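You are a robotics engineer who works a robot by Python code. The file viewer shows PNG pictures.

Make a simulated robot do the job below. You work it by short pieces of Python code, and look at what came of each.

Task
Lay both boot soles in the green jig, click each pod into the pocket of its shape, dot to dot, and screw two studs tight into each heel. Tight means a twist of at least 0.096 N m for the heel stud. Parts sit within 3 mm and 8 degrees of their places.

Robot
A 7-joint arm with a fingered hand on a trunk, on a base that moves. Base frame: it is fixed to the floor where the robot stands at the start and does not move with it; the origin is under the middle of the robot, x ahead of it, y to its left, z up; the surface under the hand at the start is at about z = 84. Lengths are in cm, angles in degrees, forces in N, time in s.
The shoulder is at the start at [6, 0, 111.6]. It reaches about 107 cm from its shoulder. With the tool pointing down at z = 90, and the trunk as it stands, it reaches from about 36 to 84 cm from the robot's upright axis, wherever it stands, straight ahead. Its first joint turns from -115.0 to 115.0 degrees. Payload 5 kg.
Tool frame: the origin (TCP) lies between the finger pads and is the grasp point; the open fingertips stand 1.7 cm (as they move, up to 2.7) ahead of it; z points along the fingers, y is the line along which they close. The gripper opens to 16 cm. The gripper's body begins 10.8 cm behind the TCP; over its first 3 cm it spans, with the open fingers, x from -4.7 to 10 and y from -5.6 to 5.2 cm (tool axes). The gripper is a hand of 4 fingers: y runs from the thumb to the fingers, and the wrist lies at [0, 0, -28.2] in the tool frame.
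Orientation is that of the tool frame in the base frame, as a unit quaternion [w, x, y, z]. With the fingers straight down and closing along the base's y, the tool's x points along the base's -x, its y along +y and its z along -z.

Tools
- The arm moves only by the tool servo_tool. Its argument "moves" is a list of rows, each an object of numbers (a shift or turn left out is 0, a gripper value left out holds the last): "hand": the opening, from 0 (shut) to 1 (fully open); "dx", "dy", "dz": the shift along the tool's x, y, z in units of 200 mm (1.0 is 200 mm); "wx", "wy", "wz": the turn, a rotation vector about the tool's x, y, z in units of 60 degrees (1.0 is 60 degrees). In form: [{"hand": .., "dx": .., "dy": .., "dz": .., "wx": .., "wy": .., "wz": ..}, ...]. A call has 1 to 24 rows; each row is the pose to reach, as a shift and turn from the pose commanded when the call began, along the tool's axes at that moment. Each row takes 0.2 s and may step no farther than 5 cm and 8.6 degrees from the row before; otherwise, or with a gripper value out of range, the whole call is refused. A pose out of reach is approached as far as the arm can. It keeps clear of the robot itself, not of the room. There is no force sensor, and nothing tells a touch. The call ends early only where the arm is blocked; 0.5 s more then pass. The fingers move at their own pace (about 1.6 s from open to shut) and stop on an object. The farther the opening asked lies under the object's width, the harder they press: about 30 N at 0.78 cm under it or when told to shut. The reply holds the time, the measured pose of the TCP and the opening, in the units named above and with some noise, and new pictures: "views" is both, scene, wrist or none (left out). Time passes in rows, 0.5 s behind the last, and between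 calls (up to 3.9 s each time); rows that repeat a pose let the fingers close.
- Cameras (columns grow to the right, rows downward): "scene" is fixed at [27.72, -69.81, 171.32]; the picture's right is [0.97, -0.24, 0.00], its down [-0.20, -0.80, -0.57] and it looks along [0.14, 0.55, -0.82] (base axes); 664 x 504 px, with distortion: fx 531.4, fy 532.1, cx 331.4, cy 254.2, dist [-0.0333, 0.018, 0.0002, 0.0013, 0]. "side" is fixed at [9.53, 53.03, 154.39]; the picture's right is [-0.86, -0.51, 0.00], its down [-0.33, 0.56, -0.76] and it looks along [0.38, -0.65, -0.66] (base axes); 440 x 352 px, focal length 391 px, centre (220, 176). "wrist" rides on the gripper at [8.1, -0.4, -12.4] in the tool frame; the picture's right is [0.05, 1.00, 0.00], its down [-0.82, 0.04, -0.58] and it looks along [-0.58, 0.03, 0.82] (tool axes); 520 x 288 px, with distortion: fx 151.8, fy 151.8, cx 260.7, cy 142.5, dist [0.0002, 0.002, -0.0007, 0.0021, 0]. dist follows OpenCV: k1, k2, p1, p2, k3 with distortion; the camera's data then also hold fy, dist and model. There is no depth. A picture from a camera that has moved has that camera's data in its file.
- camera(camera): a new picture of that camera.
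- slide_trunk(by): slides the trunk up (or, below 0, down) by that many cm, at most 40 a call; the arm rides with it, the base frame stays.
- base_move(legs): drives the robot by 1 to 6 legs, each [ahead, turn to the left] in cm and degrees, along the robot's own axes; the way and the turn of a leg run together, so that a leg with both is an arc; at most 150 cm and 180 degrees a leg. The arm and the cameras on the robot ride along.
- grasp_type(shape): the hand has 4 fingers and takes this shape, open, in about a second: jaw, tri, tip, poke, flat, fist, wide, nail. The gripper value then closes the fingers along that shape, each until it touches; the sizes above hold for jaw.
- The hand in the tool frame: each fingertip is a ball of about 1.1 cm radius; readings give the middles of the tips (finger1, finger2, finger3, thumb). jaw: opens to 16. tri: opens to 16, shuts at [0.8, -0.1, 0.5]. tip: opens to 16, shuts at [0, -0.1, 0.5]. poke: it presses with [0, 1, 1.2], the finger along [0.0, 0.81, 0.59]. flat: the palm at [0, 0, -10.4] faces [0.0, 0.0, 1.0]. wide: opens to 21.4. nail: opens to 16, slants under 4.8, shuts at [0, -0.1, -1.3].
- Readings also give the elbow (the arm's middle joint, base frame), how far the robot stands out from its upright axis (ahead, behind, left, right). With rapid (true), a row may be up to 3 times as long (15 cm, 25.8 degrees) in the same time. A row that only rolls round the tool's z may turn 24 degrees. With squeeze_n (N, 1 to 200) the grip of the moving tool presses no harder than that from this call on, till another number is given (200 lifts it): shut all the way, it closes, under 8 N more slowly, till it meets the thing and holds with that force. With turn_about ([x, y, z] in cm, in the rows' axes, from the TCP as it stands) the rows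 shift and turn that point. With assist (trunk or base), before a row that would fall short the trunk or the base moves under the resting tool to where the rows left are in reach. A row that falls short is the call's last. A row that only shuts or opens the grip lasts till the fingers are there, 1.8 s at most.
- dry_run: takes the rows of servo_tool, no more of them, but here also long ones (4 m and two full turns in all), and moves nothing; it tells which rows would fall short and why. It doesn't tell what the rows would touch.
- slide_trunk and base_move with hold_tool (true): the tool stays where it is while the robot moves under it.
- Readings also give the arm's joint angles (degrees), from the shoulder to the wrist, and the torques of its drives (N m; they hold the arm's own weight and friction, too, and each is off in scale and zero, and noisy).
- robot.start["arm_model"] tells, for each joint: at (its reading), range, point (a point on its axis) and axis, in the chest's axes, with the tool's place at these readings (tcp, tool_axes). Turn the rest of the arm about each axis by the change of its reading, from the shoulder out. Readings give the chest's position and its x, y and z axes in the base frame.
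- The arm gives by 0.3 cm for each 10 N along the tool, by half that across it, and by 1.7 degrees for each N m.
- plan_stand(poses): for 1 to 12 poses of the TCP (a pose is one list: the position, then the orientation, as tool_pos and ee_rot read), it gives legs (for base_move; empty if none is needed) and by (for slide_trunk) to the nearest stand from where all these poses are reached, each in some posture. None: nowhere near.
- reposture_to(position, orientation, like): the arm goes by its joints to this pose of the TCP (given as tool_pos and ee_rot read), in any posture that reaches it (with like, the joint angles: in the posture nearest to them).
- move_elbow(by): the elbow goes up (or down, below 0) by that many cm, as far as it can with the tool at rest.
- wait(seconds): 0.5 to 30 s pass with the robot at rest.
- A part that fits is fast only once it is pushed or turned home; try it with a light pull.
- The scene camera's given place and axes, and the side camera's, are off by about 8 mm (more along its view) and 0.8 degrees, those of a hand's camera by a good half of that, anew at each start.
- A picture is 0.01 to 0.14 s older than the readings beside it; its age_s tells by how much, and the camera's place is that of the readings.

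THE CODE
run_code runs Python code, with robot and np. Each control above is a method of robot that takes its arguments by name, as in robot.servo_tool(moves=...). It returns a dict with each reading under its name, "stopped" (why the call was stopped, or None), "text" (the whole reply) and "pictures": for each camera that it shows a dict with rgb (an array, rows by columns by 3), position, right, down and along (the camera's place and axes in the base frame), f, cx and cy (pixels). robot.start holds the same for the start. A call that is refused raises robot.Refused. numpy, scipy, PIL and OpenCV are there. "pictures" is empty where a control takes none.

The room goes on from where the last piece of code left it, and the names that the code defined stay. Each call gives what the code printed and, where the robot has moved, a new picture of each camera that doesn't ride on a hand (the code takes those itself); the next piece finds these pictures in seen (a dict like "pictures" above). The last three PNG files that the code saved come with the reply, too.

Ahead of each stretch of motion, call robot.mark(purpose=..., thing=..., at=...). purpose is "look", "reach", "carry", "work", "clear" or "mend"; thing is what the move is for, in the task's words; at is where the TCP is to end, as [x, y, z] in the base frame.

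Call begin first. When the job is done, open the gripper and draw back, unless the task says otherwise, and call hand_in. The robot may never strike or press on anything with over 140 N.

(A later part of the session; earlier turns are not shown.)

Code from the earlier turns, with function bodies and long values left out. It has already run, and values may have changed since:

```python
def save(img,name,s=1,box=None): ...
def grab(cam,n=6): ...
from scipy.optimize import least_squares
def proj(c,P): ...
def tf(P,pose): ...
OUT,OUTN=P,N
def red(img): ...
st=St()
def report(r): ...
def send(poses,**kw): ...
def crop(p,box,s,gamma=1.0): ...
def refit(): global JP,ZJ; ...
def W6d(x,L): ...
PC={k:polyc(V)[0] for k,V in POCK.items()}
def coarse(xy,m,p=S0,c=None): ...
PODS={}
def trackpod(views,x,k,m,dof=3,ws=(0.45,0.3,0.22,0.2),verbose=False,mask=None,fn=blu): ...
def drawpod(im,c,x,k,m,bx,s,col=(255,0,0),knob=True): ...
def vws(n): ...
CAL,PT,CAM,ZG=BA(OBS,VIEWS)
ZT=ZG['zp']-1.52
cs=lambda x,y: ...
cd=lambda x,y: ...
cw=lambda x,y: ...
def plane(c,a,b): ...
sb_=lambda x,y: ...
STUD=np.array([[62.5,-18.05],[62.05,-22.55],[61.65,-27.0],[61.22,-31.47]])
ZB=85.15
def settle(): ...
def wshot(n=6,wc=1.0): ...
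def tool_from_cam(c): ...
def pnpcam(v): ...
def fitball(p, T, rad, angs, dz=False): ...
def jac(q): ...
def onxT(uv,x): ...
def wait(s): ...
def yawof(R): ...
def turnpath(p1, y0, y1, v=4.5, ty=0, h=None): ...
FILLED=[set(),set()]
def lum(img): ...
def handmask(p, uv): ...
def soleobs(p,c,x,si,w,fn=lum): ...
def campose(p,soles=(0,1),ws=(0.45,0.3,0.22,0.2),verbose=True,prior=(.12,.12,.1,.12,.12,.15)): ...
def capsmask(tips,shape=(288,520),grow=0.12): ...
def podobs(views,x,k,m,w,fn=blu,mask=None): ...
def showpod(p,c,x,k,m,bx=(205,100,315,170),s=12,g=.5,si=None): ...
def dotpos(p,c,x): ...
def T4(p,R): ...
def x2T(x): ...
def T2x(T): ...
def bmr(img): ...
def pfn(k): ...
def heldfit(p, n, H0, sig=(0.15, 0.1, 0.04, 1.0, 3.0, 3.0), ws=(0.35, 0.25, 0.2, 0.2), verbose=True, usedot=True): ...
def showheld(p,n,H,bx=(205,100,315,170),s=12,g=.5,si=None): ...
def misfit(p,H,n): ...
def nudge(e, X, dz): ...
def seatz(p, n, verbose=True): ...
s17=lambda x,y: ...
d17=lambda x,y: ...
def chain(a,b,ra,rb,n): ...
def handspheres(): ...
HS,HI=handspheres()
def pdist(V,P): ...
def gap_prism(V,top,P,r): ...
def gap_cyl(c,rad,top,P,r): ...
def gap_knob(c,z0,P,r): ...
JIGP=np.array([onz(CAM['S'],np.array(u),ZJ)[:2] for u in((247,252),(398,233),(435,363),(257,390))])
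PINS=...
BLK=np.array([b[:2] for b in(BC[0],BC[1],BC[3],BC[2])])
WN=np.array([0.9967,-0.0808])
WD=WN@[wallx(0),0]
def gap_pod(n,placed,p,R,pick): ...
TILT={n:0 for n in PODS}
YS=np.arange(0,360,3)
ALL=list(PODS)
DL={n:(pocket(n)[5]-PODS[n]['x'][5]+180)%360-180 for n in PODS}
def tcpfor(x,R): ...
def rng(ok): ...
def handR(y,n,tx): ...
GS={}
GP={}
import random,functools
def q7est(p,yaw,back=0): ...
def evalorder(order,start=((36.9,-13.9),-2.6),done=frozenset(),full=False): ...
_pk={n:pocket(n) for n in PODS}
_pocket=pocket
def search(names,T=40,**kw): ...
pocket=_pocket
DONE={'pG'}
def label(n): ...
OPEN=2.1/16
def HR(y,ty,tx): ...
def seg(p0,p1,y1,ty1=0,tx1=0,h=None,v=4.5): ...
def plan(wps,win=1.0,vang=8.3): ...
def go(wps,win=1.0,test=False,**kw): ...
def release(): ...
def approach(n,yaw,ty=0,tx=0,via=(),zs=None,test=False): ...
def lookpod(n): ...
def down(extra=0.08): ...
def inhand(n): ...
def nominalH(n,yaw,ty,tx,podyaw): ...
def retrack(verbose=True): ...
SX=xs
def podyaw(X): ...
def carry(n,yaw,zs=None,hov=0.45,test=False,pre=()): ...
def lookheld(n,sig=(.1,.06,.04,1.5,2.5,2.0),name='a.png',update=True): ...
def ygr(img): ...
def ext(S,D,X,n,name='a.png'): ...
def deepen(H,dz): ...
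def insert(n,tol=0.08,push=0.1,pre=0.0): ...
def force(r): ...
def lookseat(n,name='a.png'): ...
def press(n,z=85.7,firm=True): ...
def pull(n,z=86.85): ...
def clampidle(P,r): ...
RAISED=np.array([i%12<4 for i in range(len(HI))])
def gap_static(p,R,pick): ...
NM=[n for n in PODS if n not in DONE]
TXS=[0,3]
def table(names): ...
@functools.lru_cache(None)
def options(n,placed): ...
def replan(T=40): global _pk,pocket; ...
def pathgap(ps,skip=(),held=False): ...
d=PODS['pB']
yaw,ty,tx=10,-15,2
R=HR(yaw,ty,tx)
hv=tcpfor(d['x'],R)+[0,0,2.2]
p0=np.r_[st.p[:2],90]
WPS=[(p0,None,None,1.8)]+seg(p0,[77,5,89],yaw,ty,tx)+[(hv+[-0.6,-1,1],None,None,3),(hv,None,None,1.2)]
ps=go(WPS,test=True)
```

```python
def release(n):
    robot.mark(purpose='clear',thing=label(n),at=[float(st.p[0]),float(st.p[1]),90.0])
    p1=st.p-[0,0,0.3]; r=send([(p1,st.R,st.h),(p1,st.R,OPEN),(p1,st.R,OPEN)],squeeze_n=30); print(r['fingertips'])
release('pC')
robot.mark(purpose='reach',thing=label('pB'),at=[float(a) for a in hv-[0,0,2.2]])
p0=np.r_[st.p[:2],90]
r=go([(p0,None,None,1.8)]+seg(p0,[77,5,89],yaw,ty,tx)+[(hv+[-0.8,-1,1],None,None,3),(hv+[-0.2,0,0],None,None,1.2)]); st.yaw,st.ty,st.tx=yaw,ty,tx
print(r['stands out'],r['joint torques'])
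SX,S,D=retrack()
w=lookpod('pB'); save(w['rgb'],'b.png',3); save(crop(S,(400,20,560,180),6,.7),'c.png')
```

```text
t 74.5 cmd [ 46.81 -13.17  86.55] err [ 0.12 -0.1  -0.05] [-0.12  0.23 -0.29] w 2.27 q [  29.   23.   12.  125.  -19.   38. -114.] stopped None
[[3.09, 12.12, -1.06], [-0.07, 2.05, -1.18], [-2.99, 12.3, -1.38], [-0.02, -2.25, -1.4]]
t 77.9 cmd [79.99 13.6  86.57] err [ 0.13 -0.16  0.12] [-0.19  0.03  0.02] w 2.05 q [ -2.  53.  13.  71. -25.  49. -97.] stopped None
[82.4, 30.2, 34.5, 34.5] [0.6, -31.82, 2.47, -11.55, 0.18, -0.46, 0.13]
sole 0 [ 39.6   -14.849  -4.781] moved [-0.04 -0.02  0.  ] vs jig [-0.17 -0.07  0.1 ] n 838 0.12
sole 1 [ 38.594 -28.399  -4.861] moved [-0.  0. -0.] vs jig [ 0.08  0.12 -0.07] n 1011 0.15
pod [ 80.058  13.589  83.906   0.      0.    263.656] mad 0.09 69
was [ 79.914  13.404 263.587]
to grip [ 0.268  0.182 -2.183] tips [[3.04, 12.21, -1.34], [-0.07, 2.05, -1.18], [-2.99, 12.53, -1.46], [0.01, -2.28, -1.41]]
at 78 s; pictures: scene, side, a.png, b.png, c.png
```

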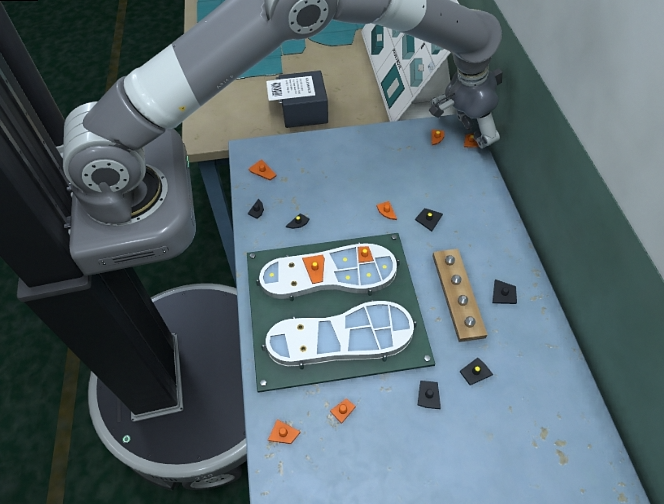

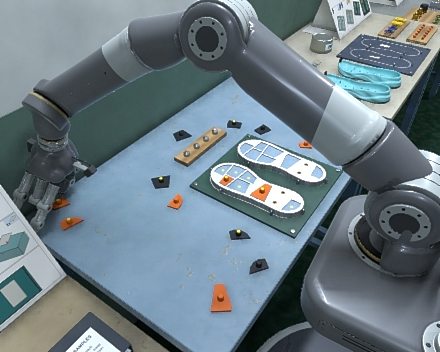

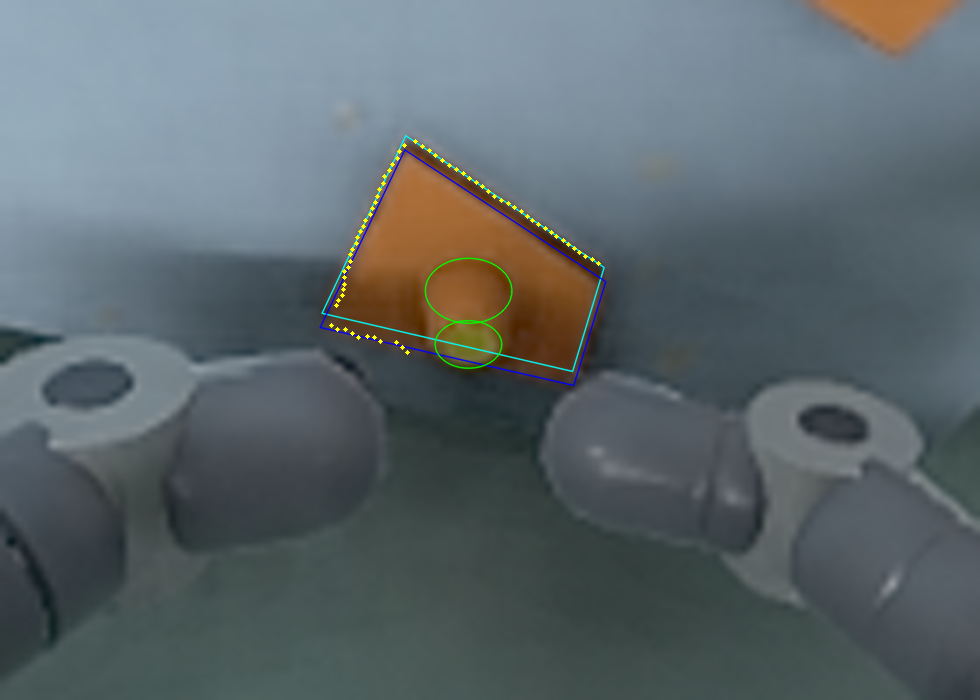

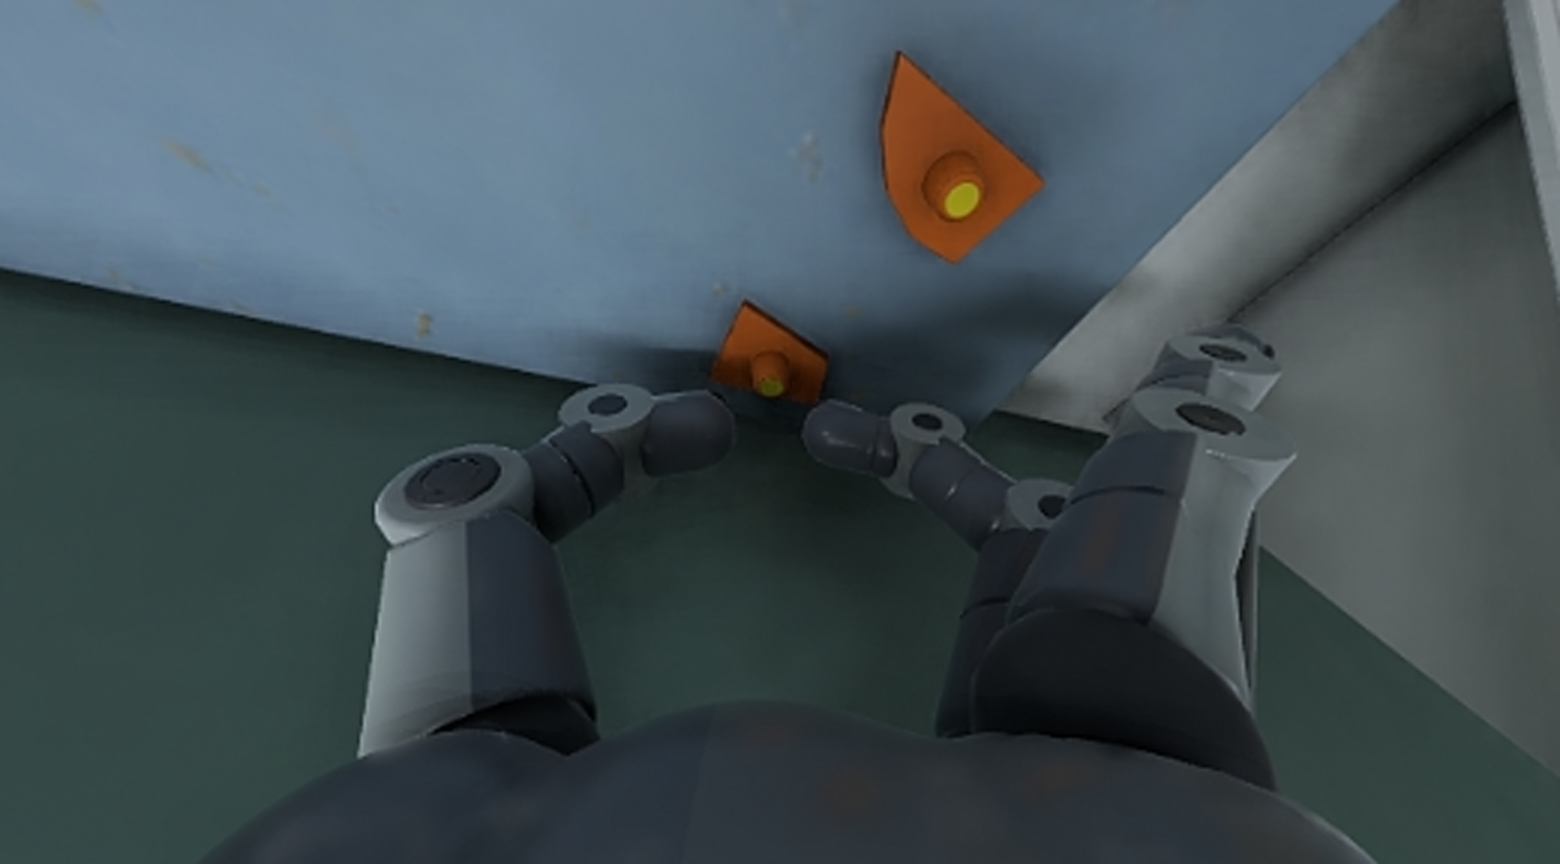

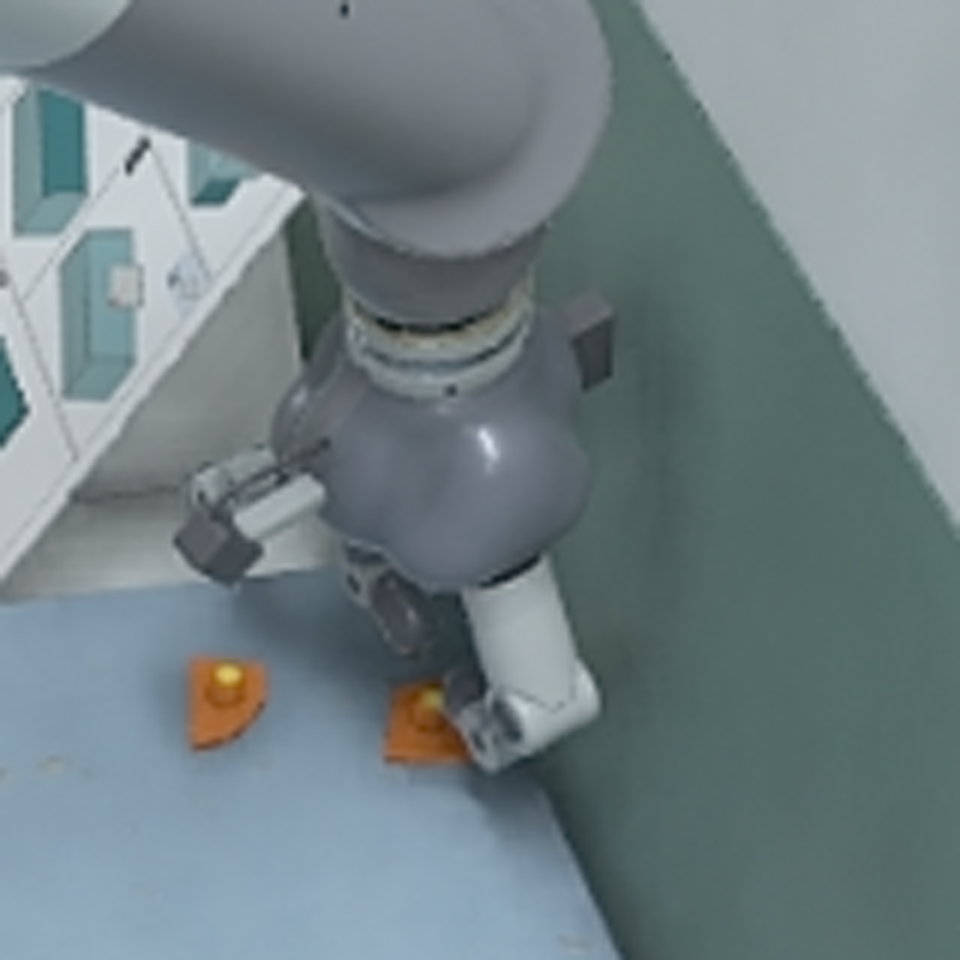

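```python
st.tq0=np.array(st.r['joint torques'])
def close(n=4):
    r=robot.servo_tool(moves=[{'hand':0.0}]*n,squeeze_n=5); st.h=0.0; report(r); print(r['fingertips'],r['joint torques']); return r
r=down(0.05); print('F',force(r))
r=close()
w=wshot(6); w['hm']=capsmask(r['fingertips']); st.w=w
H0=nominalH('pB',st.yaw,st.ty,st.tx,st.x[5]); st.H=heldfit(w,'pB',H0,(.15,.1,.06,2,3,3)); save(np.hstack([showheld(w,'pB',st.H,s=7),crop(w,(205,100,315,170),7,.5)]),'a.png')
```

```text
t 79.0 cmd [80.26 13.78 84.34] err [ 0.15 -0.11  0.18] [-0.18 -0.08  0.02] w 2.1 q [ -2.  55.  12.  70. -24.  47. -96.] stopped None
[-0.72, -29.92, 2.13, -10.68, 0.08, -0.41, 0.21]
F 2.4485210253200425
t 80.7 cmd [80.26 13.78 84.34] err [-0.01 -0.01  0.07] [ 0.05  0.06 -0.06] w 0.82 q [ -2.  55.  13.  70. -24.  47. -96.] stopped None
[[2.9, 11.63, -0.7], [-0.04, 1.31, -1.13], [-2.96, 10.98, -0.28], [0.04, -1.69, -1.59]] [1.24, -29.48, 1.62, -10.58, -0.12, -0.17, 0.03]
held dev [-0.08  0.03  0.03  0.65  0.94 -0.9  -0.11] at [ 0.355 -0.146  0.363] mad 0.07 48 sd [0.03 0.02 0.06 1.25 1.34 0.45]
at 81 s; pictures: scene, side, a.png
```

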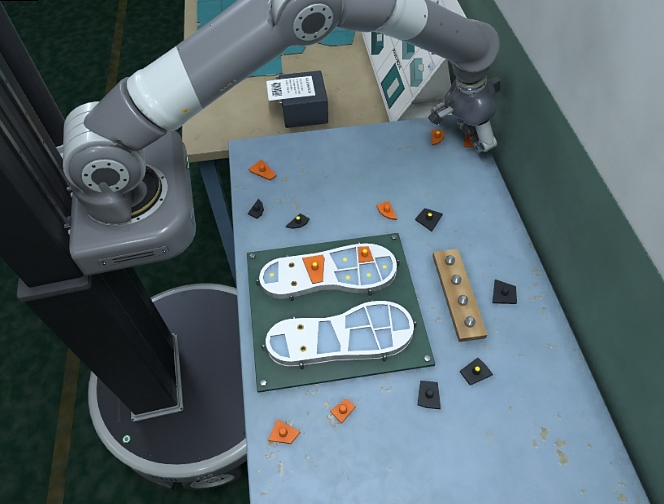

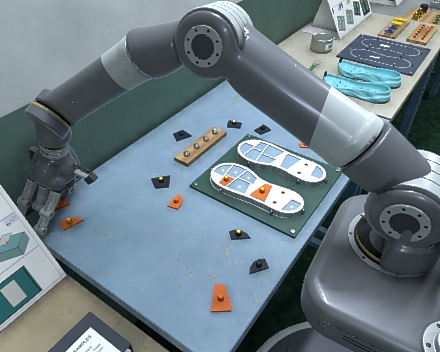

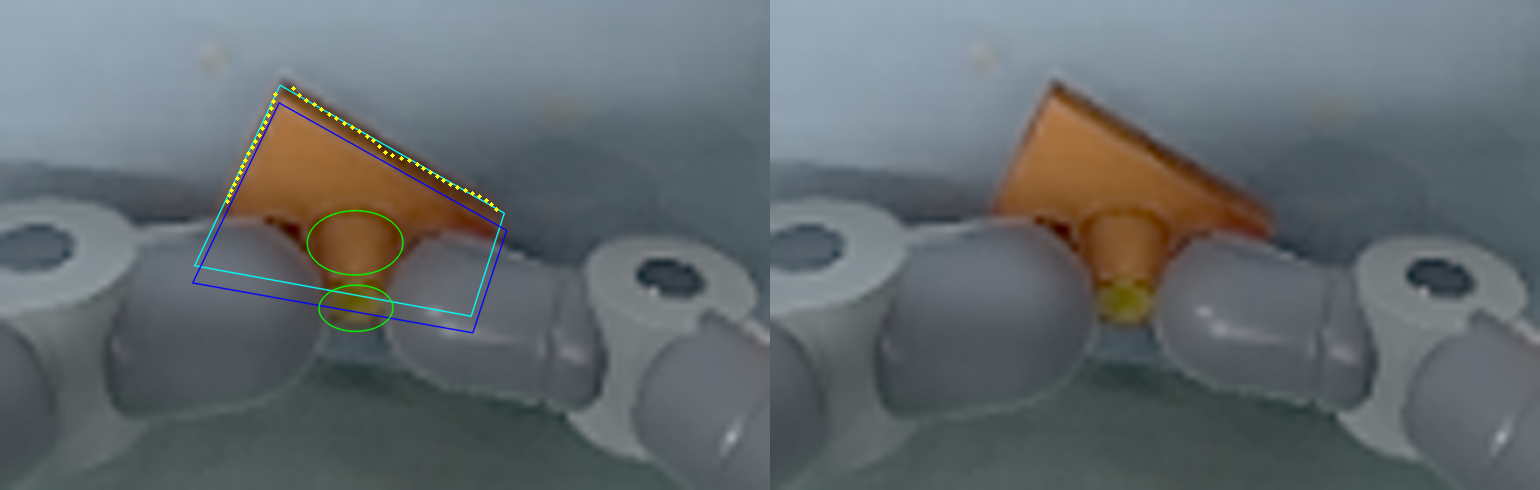

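```python
SPOT=np.array([63,1.0]); yset=40
robot.mark(purpose='carry',thing=label('pB'),at=[63,1,84.4])
zc=st.p[2]+0.07
r=go([(st.p+[-0.2,-0.1,1.0],None,None,0.6)]); print(r['fingertips'])
w=wshot(6); w['hm']=capsmask(r['fingertips']); H=heldfit(w,'pB',st.H,(.15,.1,.06,2,5,3)); save(np.hstack([showheld(w,'pB',H,s=7),crop(w,(205,100,315,170),7,.5)]),'a.png')
R=HR(yset,st.ty,st.tx); pe=np.r_[SPOT,ZT]-R@H[:3,3]; print(pe,np.degrees((R@H[:3,:3])[:2,2]))
WPS=[(st.p+[-0.8,-0.8,1.3],None,None,1.5)]+seg(st.p+[-0.8,-0.8,1.3],pe+[0,0,2.3],yset,st.ty,st.tx,v=3)+[(pe,None,None,0.9)]
ps=go(WPS,test=True); print(pathgap(ps,('pB',)))
R=HR(-50,0,0); print(pathgap([(tcpfor(np.r_[SPOT,ZT],R),R,0)],('pB',)))
```

```text
t 81.8 cmd [80.06 13.68 85.34] err [-0.03 -0.08  0.02] [-0.18 -0.08  0.02] w 0.78 q [ -2.  54.  13.  71. -24.  48. -96.] stopped None
[[3.02, 11.16, -0.33], [-0.04, 1.31, -1.13], [-3.01, 10.92, -0.16], [0.04, -1.69, -1.59]]
held dev [ 0.03 -0.02  0.03 -1.33  0.93  0.85 -0.08] at [ 0.41  -0.123  0.385] mad 0.13 49 sd [0.03 0.02 0.06 1.27 1.46 0.45]
[63.156  1.273 84.388] [1.829 0.716]
12 {} every row is in reach
{'wallh': (1.22, 0), 'pA': (1.16, 2)}
{}
at 82 s; pictures: scene, side, a.png
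```

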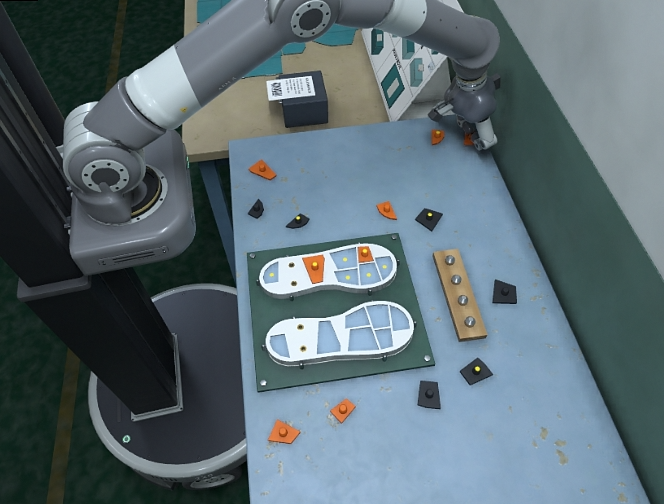

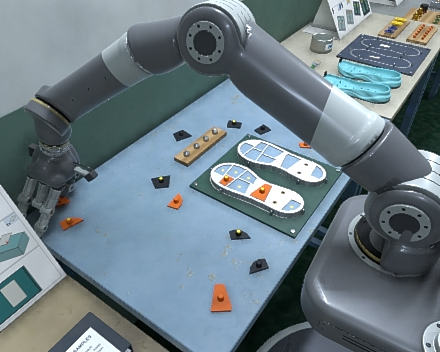

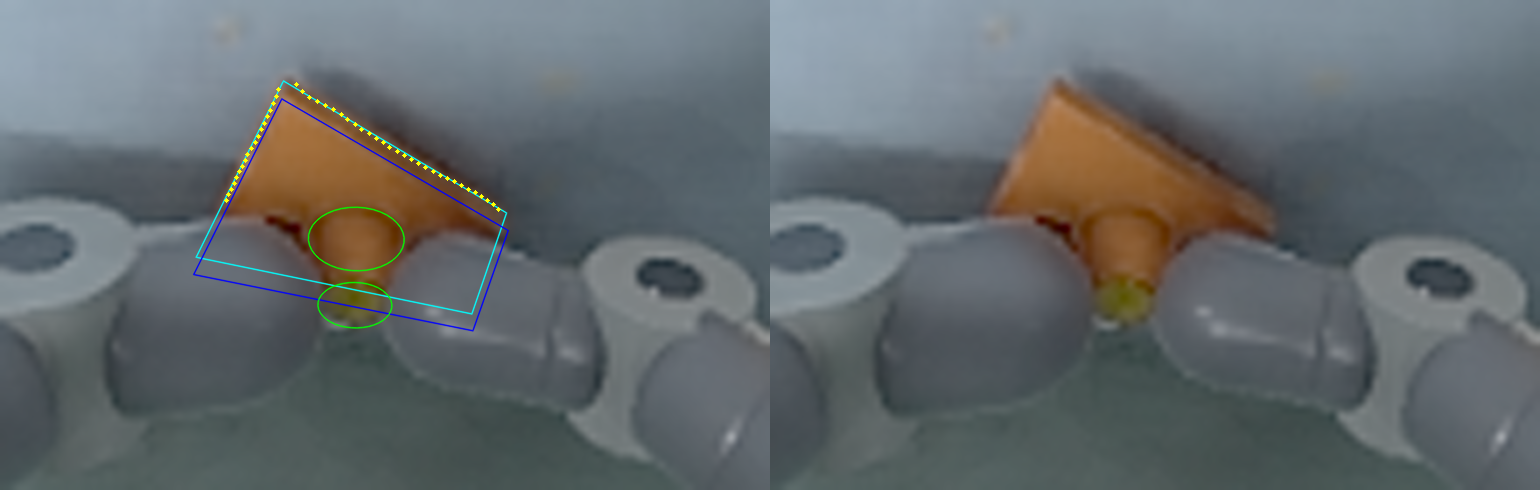

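```python
R=HR(yset,st.ty,4.5); pe=np.r_[SPOT,ZT+0.02]-R@H[:3,3]
p0=st.p+[-0.8,-0.8,1.3]
r=go([(p0,None,None,1.5)]+seg(p0,pe+[0,0,2.3],yset,st.ty,4.5,v=3)+[(pe,None,None,0.9)]); st.yaw,st.tx=yset,4.5; print(r['fingertips'],r['joint torques'])
r=send([(st.p,st.R,OPEN)]*3,squeeze_n=30); print(r['fingertips'])
X=T4(st.p,st.R)@H; PODS['pB']['x']=np.r_[X[:2,3],ZT,0,0,podyaw(X)]; print(PODS['pB']['x'])
yk=12-((pocket('pB')[5]-PODS['pB']['x'][5]+180)%360-180); print(yk)
w=approach('pB',yk,zs=87.0)
```

```text
t 84.3 cmd [63.17  1.26 84.41] err [ 0.11 -0.06  0.09] [-0.1   0.26 -0.19] w 0.83 q [  30.   41.   32.  106.  -22.   36. -136.] stopped None
[[3.02, 11.16, -0.33], [-0.04, 1.31, -1.13], [-3.01, 10.92, -0.16], [0.04, -1.69, -1.59]] [-0.27, -21.35, 4.13, -7.04, 0.05, 0.08, 0.18]
t 86.2 cmd [63.17  1.26 84.41] err [0.1 0.  0.1] [-0.34 -0.07 -0.25] w 2.24 q [  30.   41.   32.  106.  -22.   36. -136.] stopped None
[[2.96, 12.42, -1.44], [0.06, 2.14, -1.16], [-2.95, 12.21, -1.31], [0.04, -2.47, -1.37]]
[ 63.      1.     83.906   0.      0.    -65.35 ]
-48.56920380575423
t 89.6 cmd [63.07  1.07 86.53] err [ 0.05 -0.17 -0.07] [ 0.05  0.1  -0.36] w 2.08 q [ -1.  38.  -1.  98. -13.  52. -54.] stopped None
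cam [-0.03  -0.008 -0.011  0.1    0.08   0.064 -0.014] n 302 mad 0.12 tcp [63.129  1.062 86.467] -cmd [ 0.05 -0.   -0.06]
pod [ 63.151   0.938  83.906   0.      0.    -66.624] mad 0.2 99
was [ 63.     1.   -65.35]
to grip [ 0.095 -0.054 -2.141] tips [[2.96, 12.42, -1.44], [0.06, 2.14, -1.16], [-2.95, 12.21, -1.31], [-0.1, -2.32, -1.35]]
at 90 s; pictures: scene, side, a.png
```

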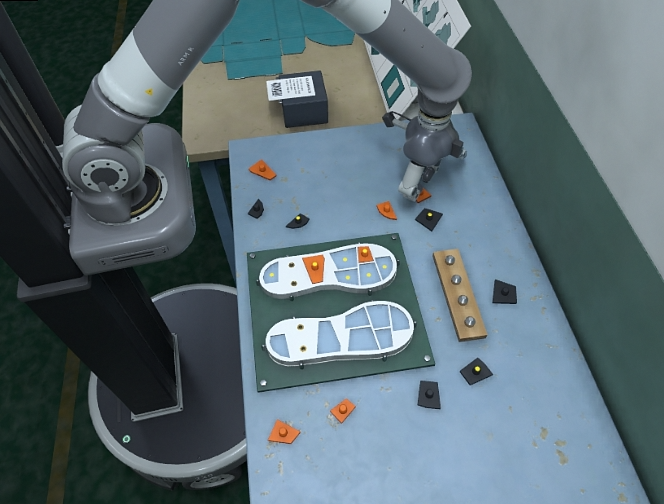

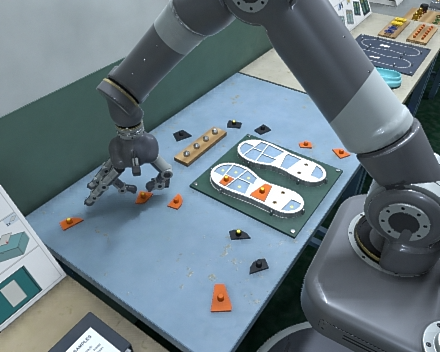

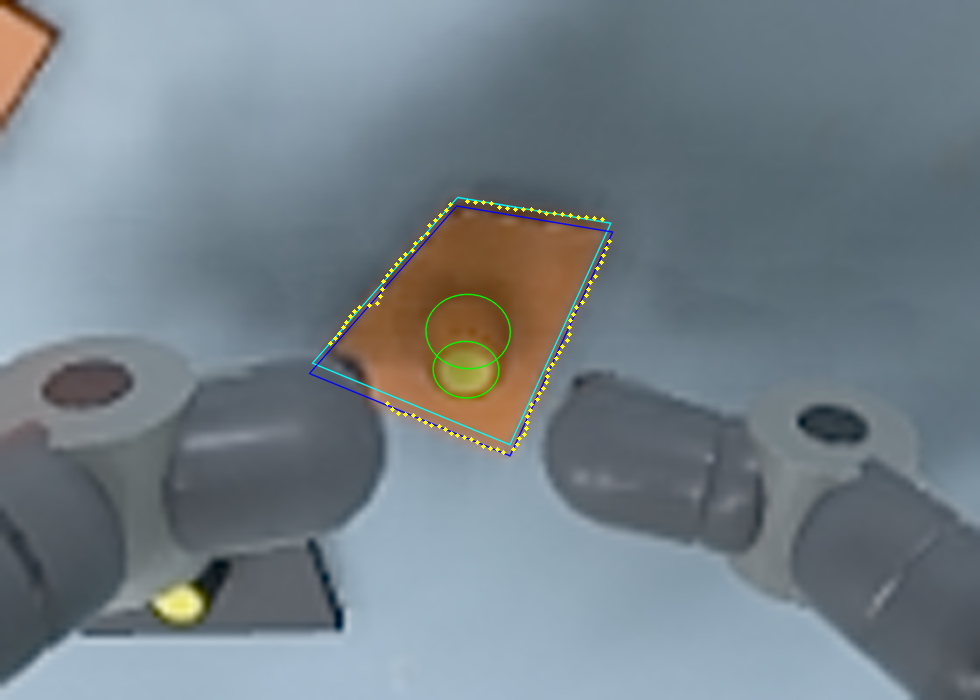

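```python
def pickup(n,extra=0.06):
    st.tq0=np.array(st.r['joint torques']); r=down(extra); print('F',round(force(r),1)); r=close(3)
    w=wshot(6); w['hm']=capsmask(r['fingertips']); st.w=w
    st.H0=nominalH(n,st.yaw,st.ty,st.tx,st.x[5]); st.H=heldfit(w,n,st.H0,(.15,.1,.05,1.5,2.5,2.5)); save(np.hstack([showheld(w,n,st.H,s=7),crop(w,(205,100,315,170),7,.5)]),'c.png')
    assert 0.7<r['grip_width']<1.35, 'grip?'
def lookheld(n,sig=(.15,.1,.05,1.5,2.5,2.5),name='a.png'):
    si=0 if PODS[n]['m']==1 else 1
    w=wshot(8); w['hm']=capsmask(st.r['fingertips']); campose(w,(si,),prior=(.2,.2,.12,.12,.12,.3))
    H=heldfit(w,n,st.H0,sig); st.w=w; st.H=H
    st.e,st.X=misfit(w,H,n); st.lastT=T4(w['tp'],w['tR']); save(np.hstack([showheld(w,n,H,s=7,si=si),crop(w,(205,100,315,170),7,.5)]),name); return w
pickup('pB'); w=carry('pB',12)
```

```text
t 90.7 cmd [63.17  1.01 84.33] err [-0.08  0.05 -0.02] [ 0.05  0.1  -0.2 ] w 2.11 q [ -1.  40.  -0.  98. -12.  50. -54.] stopped None
[0.1, -25.68, -0.25, -9.01, 0.06, -0.19, 0.14]
F 1.7
t 91.8 cmd [63.17  1.01 84.33] err [-0.07  0.06 -0.03] [ 0.1  -0.05 -0.1 ] w 0.96 q [ -1.  40.  -0.  98. -12.  49. -54.] stopped None
[[2.98, 12.0, -1.11], [0.01, 1.29, -1.2], [-3.03, 11.84, -1.06], [-0.01, -1.85, -1.44]] [0.32, -24.92, -0.36, -9.02, 0.0, 0.04, 0.12]
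held dev [-0.1  -0.03  0.01 -0.12 -0.83 -1.18 -0.14] at [-0.125 -0.127  0.408] mad 0.05 50 sd [0.03 0.02 0.05 0.91 0.59 0.68]
t 95.1 cmd [ 42.15 -17.22  87.22] err [-0.01 -0.05 -0.14] [ 0.01 -0.11  0.08] w 0.85 q [  34.   19.    9.  130.  -15.   36. -132.] stopped None
yaw 12.1 [[3.02, 9.99, 0.15], [0.01, 1.29, -1.2], [-3.0, 10.11, 0.19], [0.08, -1.78, -1.38]] [-0.01, -18.01, 0.27, -7.44, 0.04, 0.03, 0.15]
cam [ 0.071 -0.068  0.03  -0.032 -0.036  0.01  -0.034] n 197 mad 0.16 tcp [ 42.111 -17.187  87.082] -cmd [-0.04  0.03 -0.14]
held dev [-0.12 -0.04  0.01 -0.23 -0.2  -1.01 -0.11] at [-0.128 -0.13   0.405] mad 0.1 48 sd [0.03 0.01 0.05 0.99 0.64 0.77]
to go [ 0.032 -0.027 -0.684  0.138] tilt [-0.3 -0.3]
at 95 s; pictures: scene, side, c.png, a.png
```

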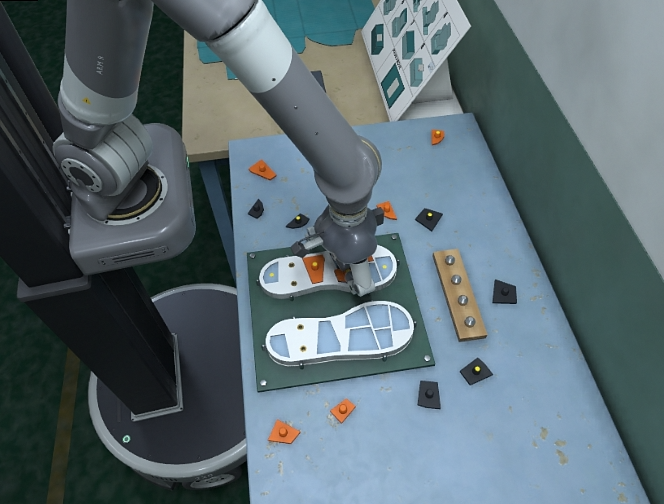

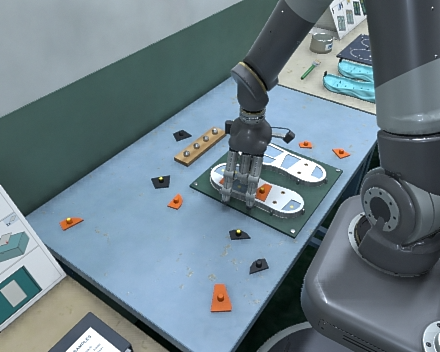

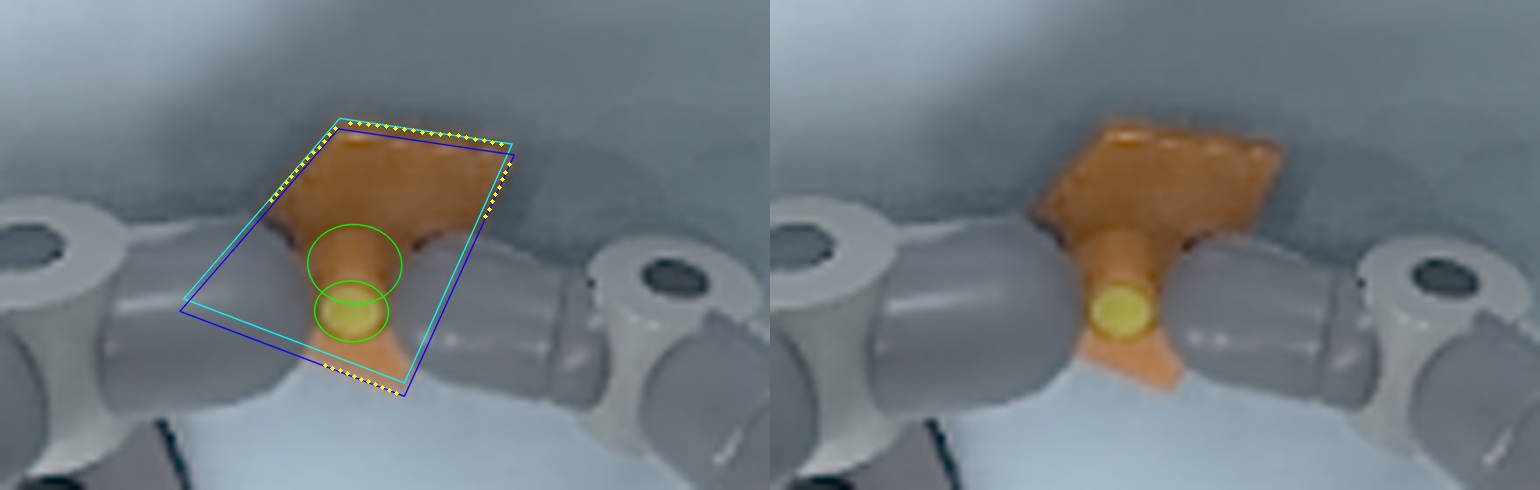

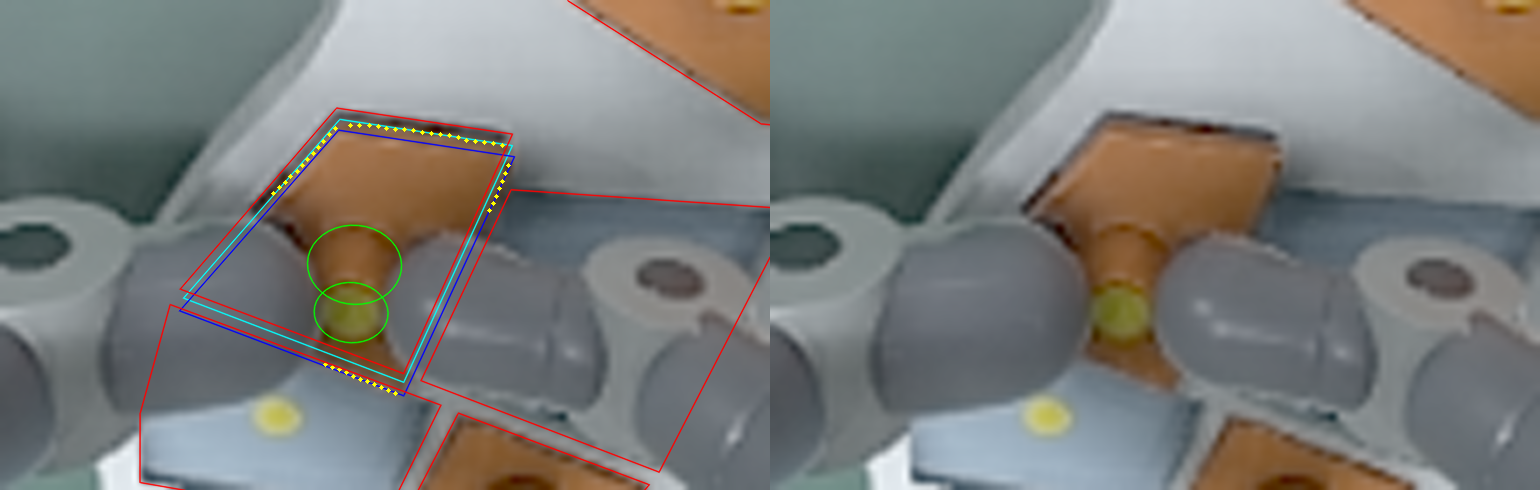

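```python
def insert(n,tol=0.06,push=0.62):
    e,X=st.e,st.X; v=X[:3,3]-st.w['c']['C']; v=v/-v[2]
    pr,R1=nudge(e,X,e[2]+0.37); st.zoff=pr[2]-0.37-86.42
    robot.mark(purpose='work',thing=label(n),at=[float(a) for a in pr-[0,0,0.37]])
    ps=[(pr-v*tol+[0,0,min(0.1,max(0,-e[2]-0.37-tol))],R1,st.h),(pr-v*tol,R1,st.h),(pr+v*tol,R1,st.h),(pr+[0,0,-0.42],R1,st.h),(pr+[0,0,-0.37-push],R1,st.h)]
    r=send(ps); print('F',round(force(r),1),r['fingertips'],'zoff',round(st.zoff,2)); return r
def seatok(w): 
    z=w['tp'][2]; print('tcp z pressed',round(z,3)); return z<86.47
def finish(n):
    insert(n); w=lookseat(n)
    if seatok(w): pull(n)
    else: print('NOT SEATED?')
finish('pB')
```

```text
t 96.4 cmd [ 42.18 -17.24  85.92] err [ 0.2  -0.02  0.43] [-0.19 -0.37 -0.3 ] w 1.09 q [  33.   20.    9.  130.  -15.   34. -131.] stopped None
F 14.0 [[3.02, 9.99, 0.15], [0.05, 1.35, -1.38], [-3.0, 10.11, 0.19], [-0.04, -1.75, -1.53]] zoff 0.12
cam [ 0.075 -0.044 -0.155 -0.009 -0.073  0.037 -0.047] n 205 mad 0.16 tcp [ 42.15  -17.239  86.403] -cmd [-0.03  0.    0.48]
seat {'dot': np.float64(0.126), 'side': 0.009}
tcp z pressed 86.403
t 97.4 cmd [ 42.18 -17.24  86.97] err [ 0.13 -0.16 -0.04] [-0.09 -0.24 -0.17] w 0.75 q [  34.   20.    9.  130.  -15.   36. -132.] stopped None
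F 0.0 [[3.02, 9.99, 0.15], [0.0, 1.29, -1.26], [-3.03, 10.01, 0.23], [-0.06, -1.7, -1.53]]
cam [ 0.066 -0.127  0.02  -0.07  -0.134  0.117 -0.05 ] n 206 mad 0.15 tcp [ 42.143 -17.205  86.861] -cmd [-0.04  0.04 -0.11]
seat {'dot': np.float64(0.133), 'side': 0.007}
sole lifted at the pod by about 0.08
at 97 s; pictures: scene, side, a.png, b.png
```

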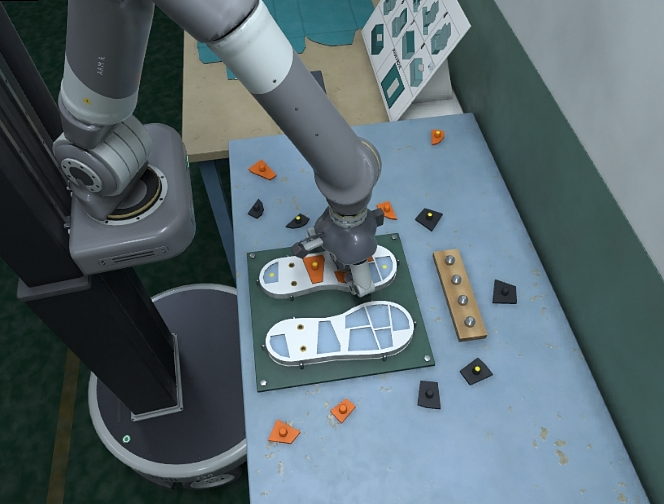

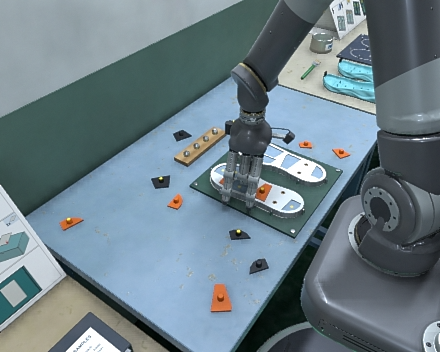

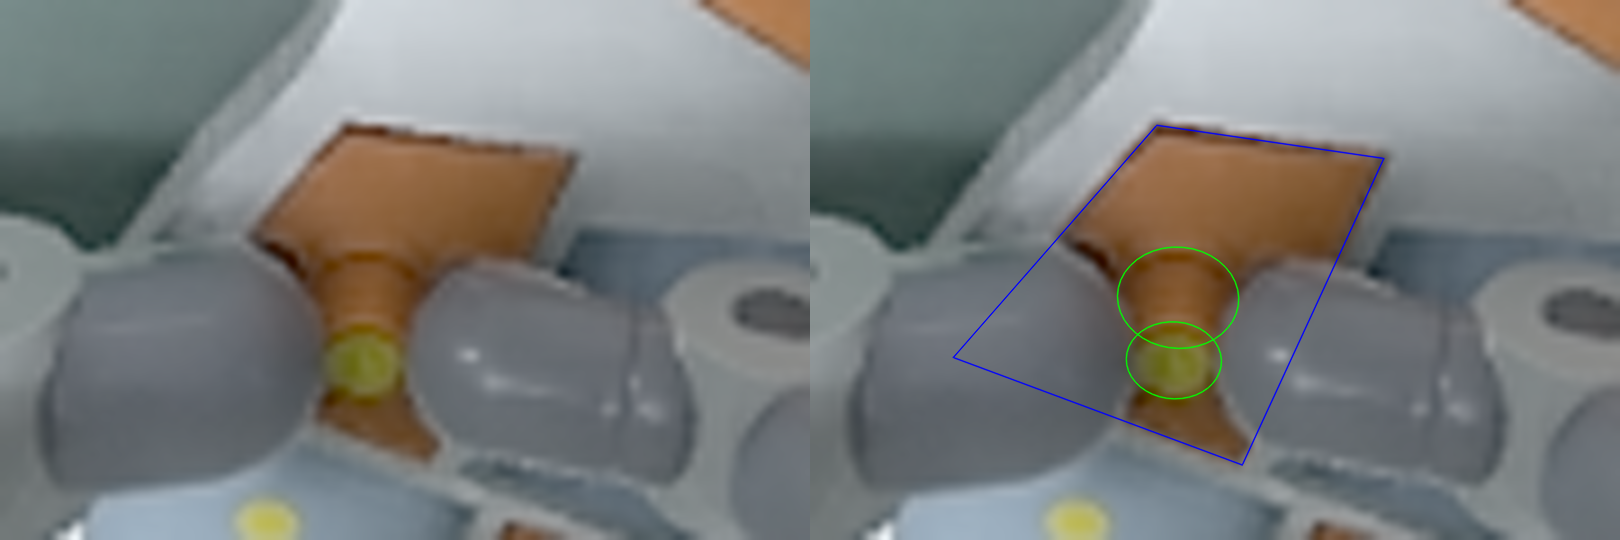

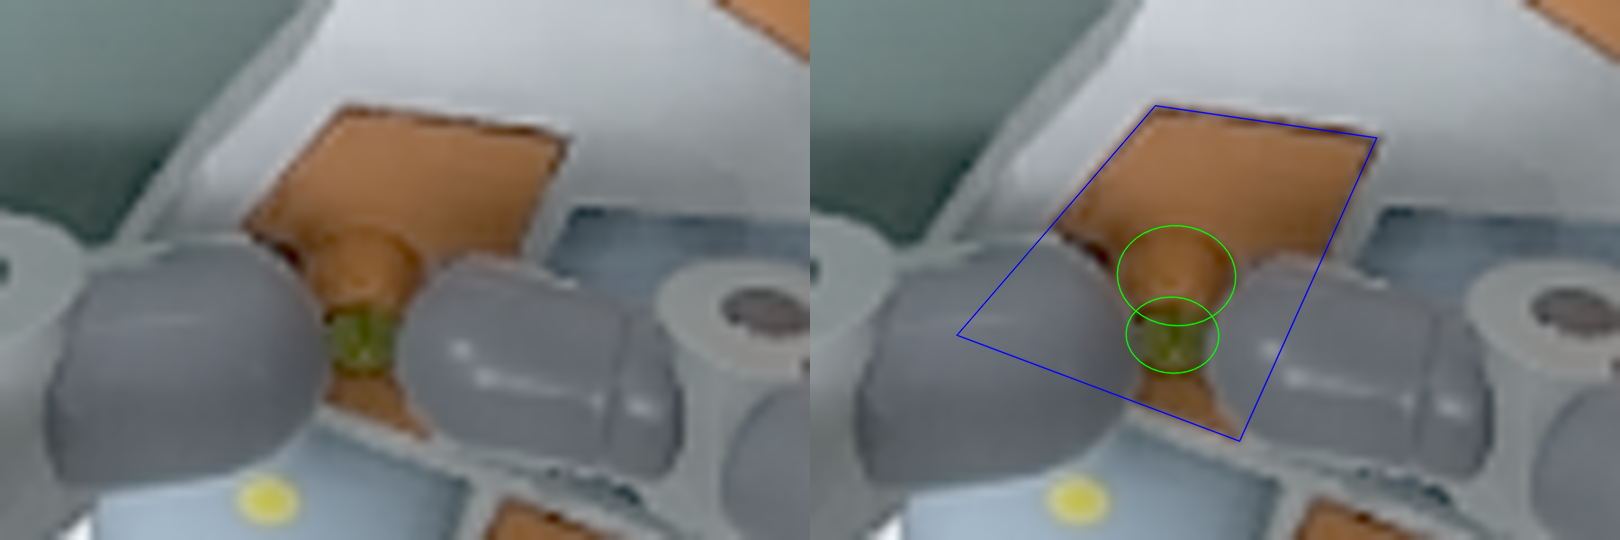

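```python
p1=np.r_[st.p[:2],85.65]
r=send([(st.p+(p1-st.p)*s,st.R,st.h) for s in(.4,.75,1)],squeeze_n=9); print('F',round(force(r),1),r['fingertips'])
w=lookseat('pB'); pull('pB',86.78)
```

```text
t 98.5 cmd [ 42.18 -17.24  85.65] err [ 0.17 -0.02  0.82] [-0.08 -0.35 -0.3 ] w 1.05 q [  34.   20.    9.  130.  -15.   34. -131.] stopped None
F 17.0 [[3.05, 10.24, 0.08], [0.11, 1.42, -1.21], [-2.96, 10.14, 0.1], [0.02, -1.71, -1.69]]
cam [-0.014  0.026 -0.135 -0.079 -0.162  0.08  -0.023] n 210 mad 0.15 tcp [ 42.17  -17.261  86.378] -cmd [-0.01 -0.02  0.73]
seat {'dot': np.float64(0.13), 'side': 0.019}
t 99.5 cmd [ 42.18 -17.24  86.9 ] err [ 0.15 -0.05 -0.1 ] [-0.09 -0.24 -0.17] w 0.64 q [  34.   20.    9.  130.  -15.   36. -131.] stopped None
F -1.3 [[2.96, 9.57, 0.43], [-0.02, 1.33, -1.28], [-2.96, 9.55, 0.54], [0.04, -1.74, -1.4]]
cam [-0.095 -0.016  0.055  0.313  0.178  0.226 -0.071] n 211 mad 0.13 tcp [ 42.161 -17.251  86.707] -cmd [-0.02 -0.01 -0.19]
seat {'dot': np.float64(0.144), 'side': 0.014}
sole lifted at the pod by about 0.1
at 99 s; pictures: scene, side, a.png, b.png
```

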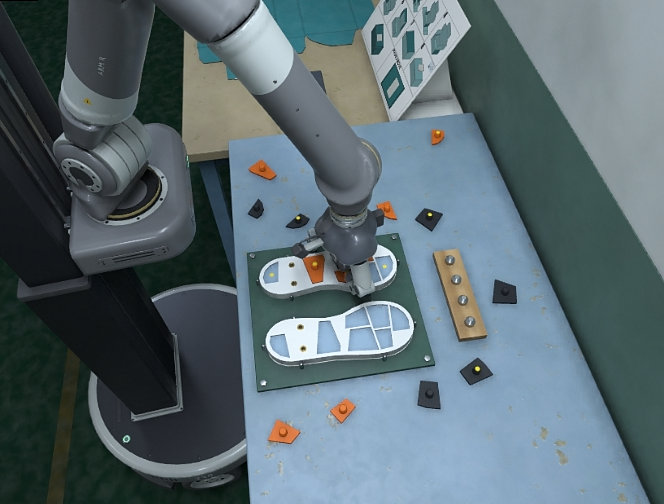

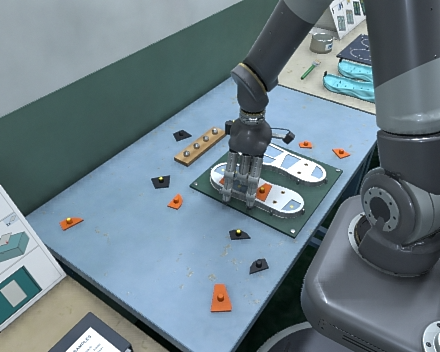

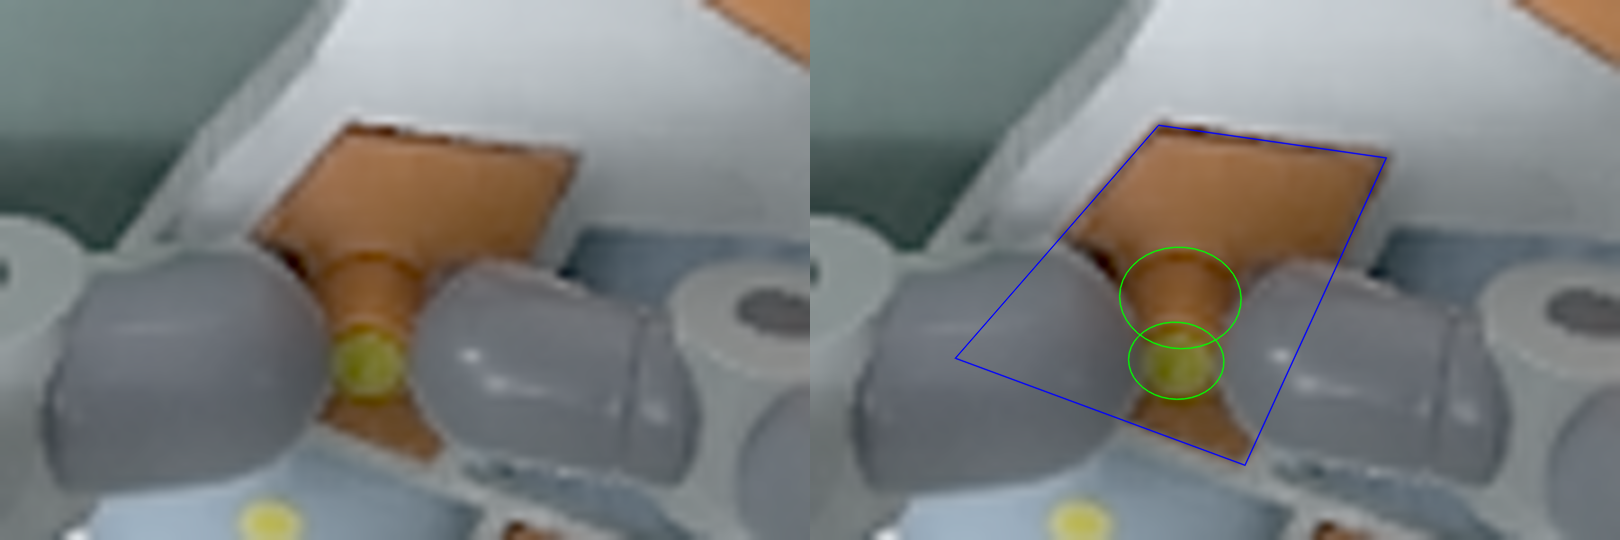

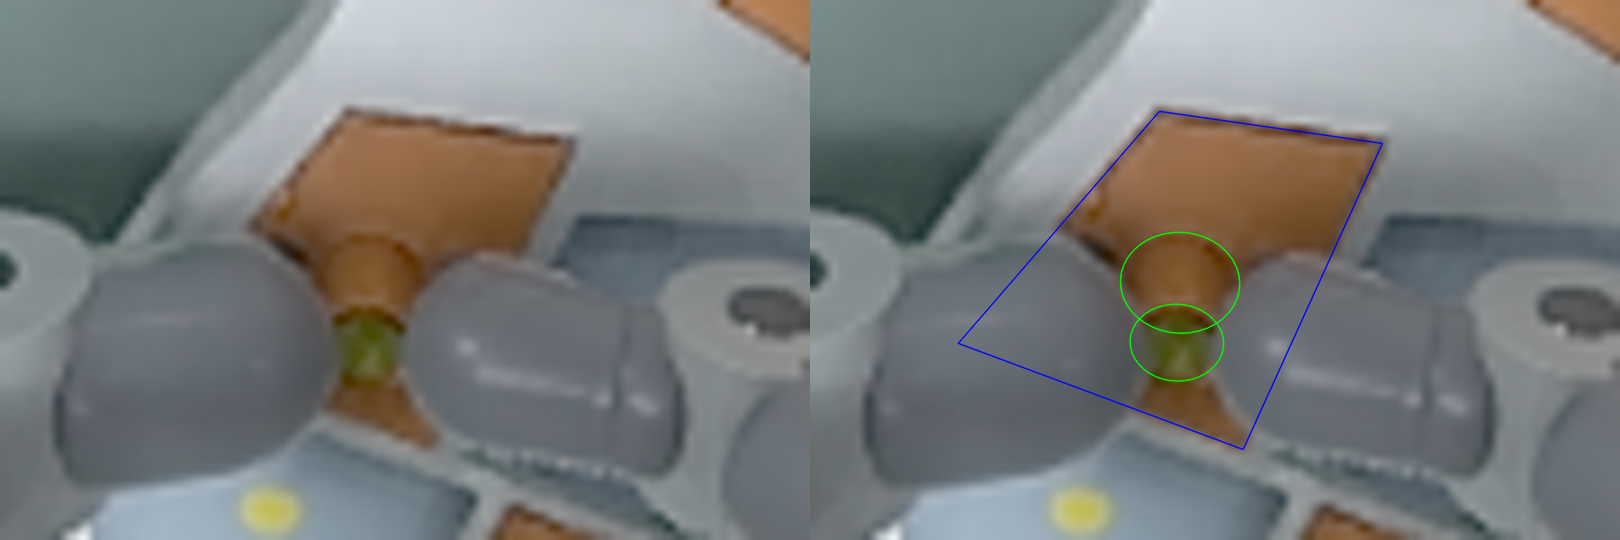

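```python
def solelift(n):
    si=0 if PODS[n]['m']==1 else 1; S=grab('scene',4); D=grab('side',4); x=SX[si].copy()
    for w in(0.35,0.25,0.2):
        ob=[(c,)+soleobs(p,c,x,si,w,red) for p,c in((S,CAM['S']),(D,CAM['D']))]
        s=least_squares(lambda y:np.concatenate([((proj(c,W6d(y[:6],L))-u)*nn).sum(1)+y[6] for c,L,u,nn in ob if len(L)]),np.r_[x,0],loss='cauchy',f_scale=.2); x=s.x[:6]
    L=np.r_[PC[PODS[n]['k']]*[1,PODS[n]['m']],0]; print('fixed cams: sole',(x-SX[si]).round(2),'rise at pod',round((W6d(x,L)-W6d(SX[si],L))[2],3)); return x
solelift('pB')
FILLED[0].add('f2'); DONE.add('pB')
def release(n,dz=0.35):
    robot.mark(purpose='clear',thing=label(n),at=[float(st.p[0]),float(st.p[1]),90.0])
    p1=st.p-[0,0,dz]; r=send([(p1,st.R,OPEN),(p1,st.R,OPEN)],squeeze_n=30); print(r['fingertips'])
release('pB',0.3); solelift('pB')
print(pathgap(approach('pA',-41,test=True)[2:],('pA','pB')))
```

```text
fixed cams: sole [-0.01 -0.01  0.11 -0.61 -0.31  0.05] rise at pod 0.15
t 100.3 cmd [ 42.18 -17.24  86.6 ] err [ 0.06 -0.25 -0.11] [-0.09 -0.24 -0.17] w 1.41 q [  34.   20.    9.  130.  -15.   35. -131.] stopped None
[[2.94, 9.56, 0.4], [0.01, 1.74, -1.15], [-3.05, 9.63, 0.56], [0.04, -2.14, -1.38]]
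fixed cams: sole [-0.01 -0.01  0.03 -0.47  0.    0.07] rise at pod 0.051
16 {} every row is in reach
{'cardi': (1.01, 9), 'cardh': (0.45, 11), 'walli': (0.85, 11)}
at 100 s; pictures: scene, side
```

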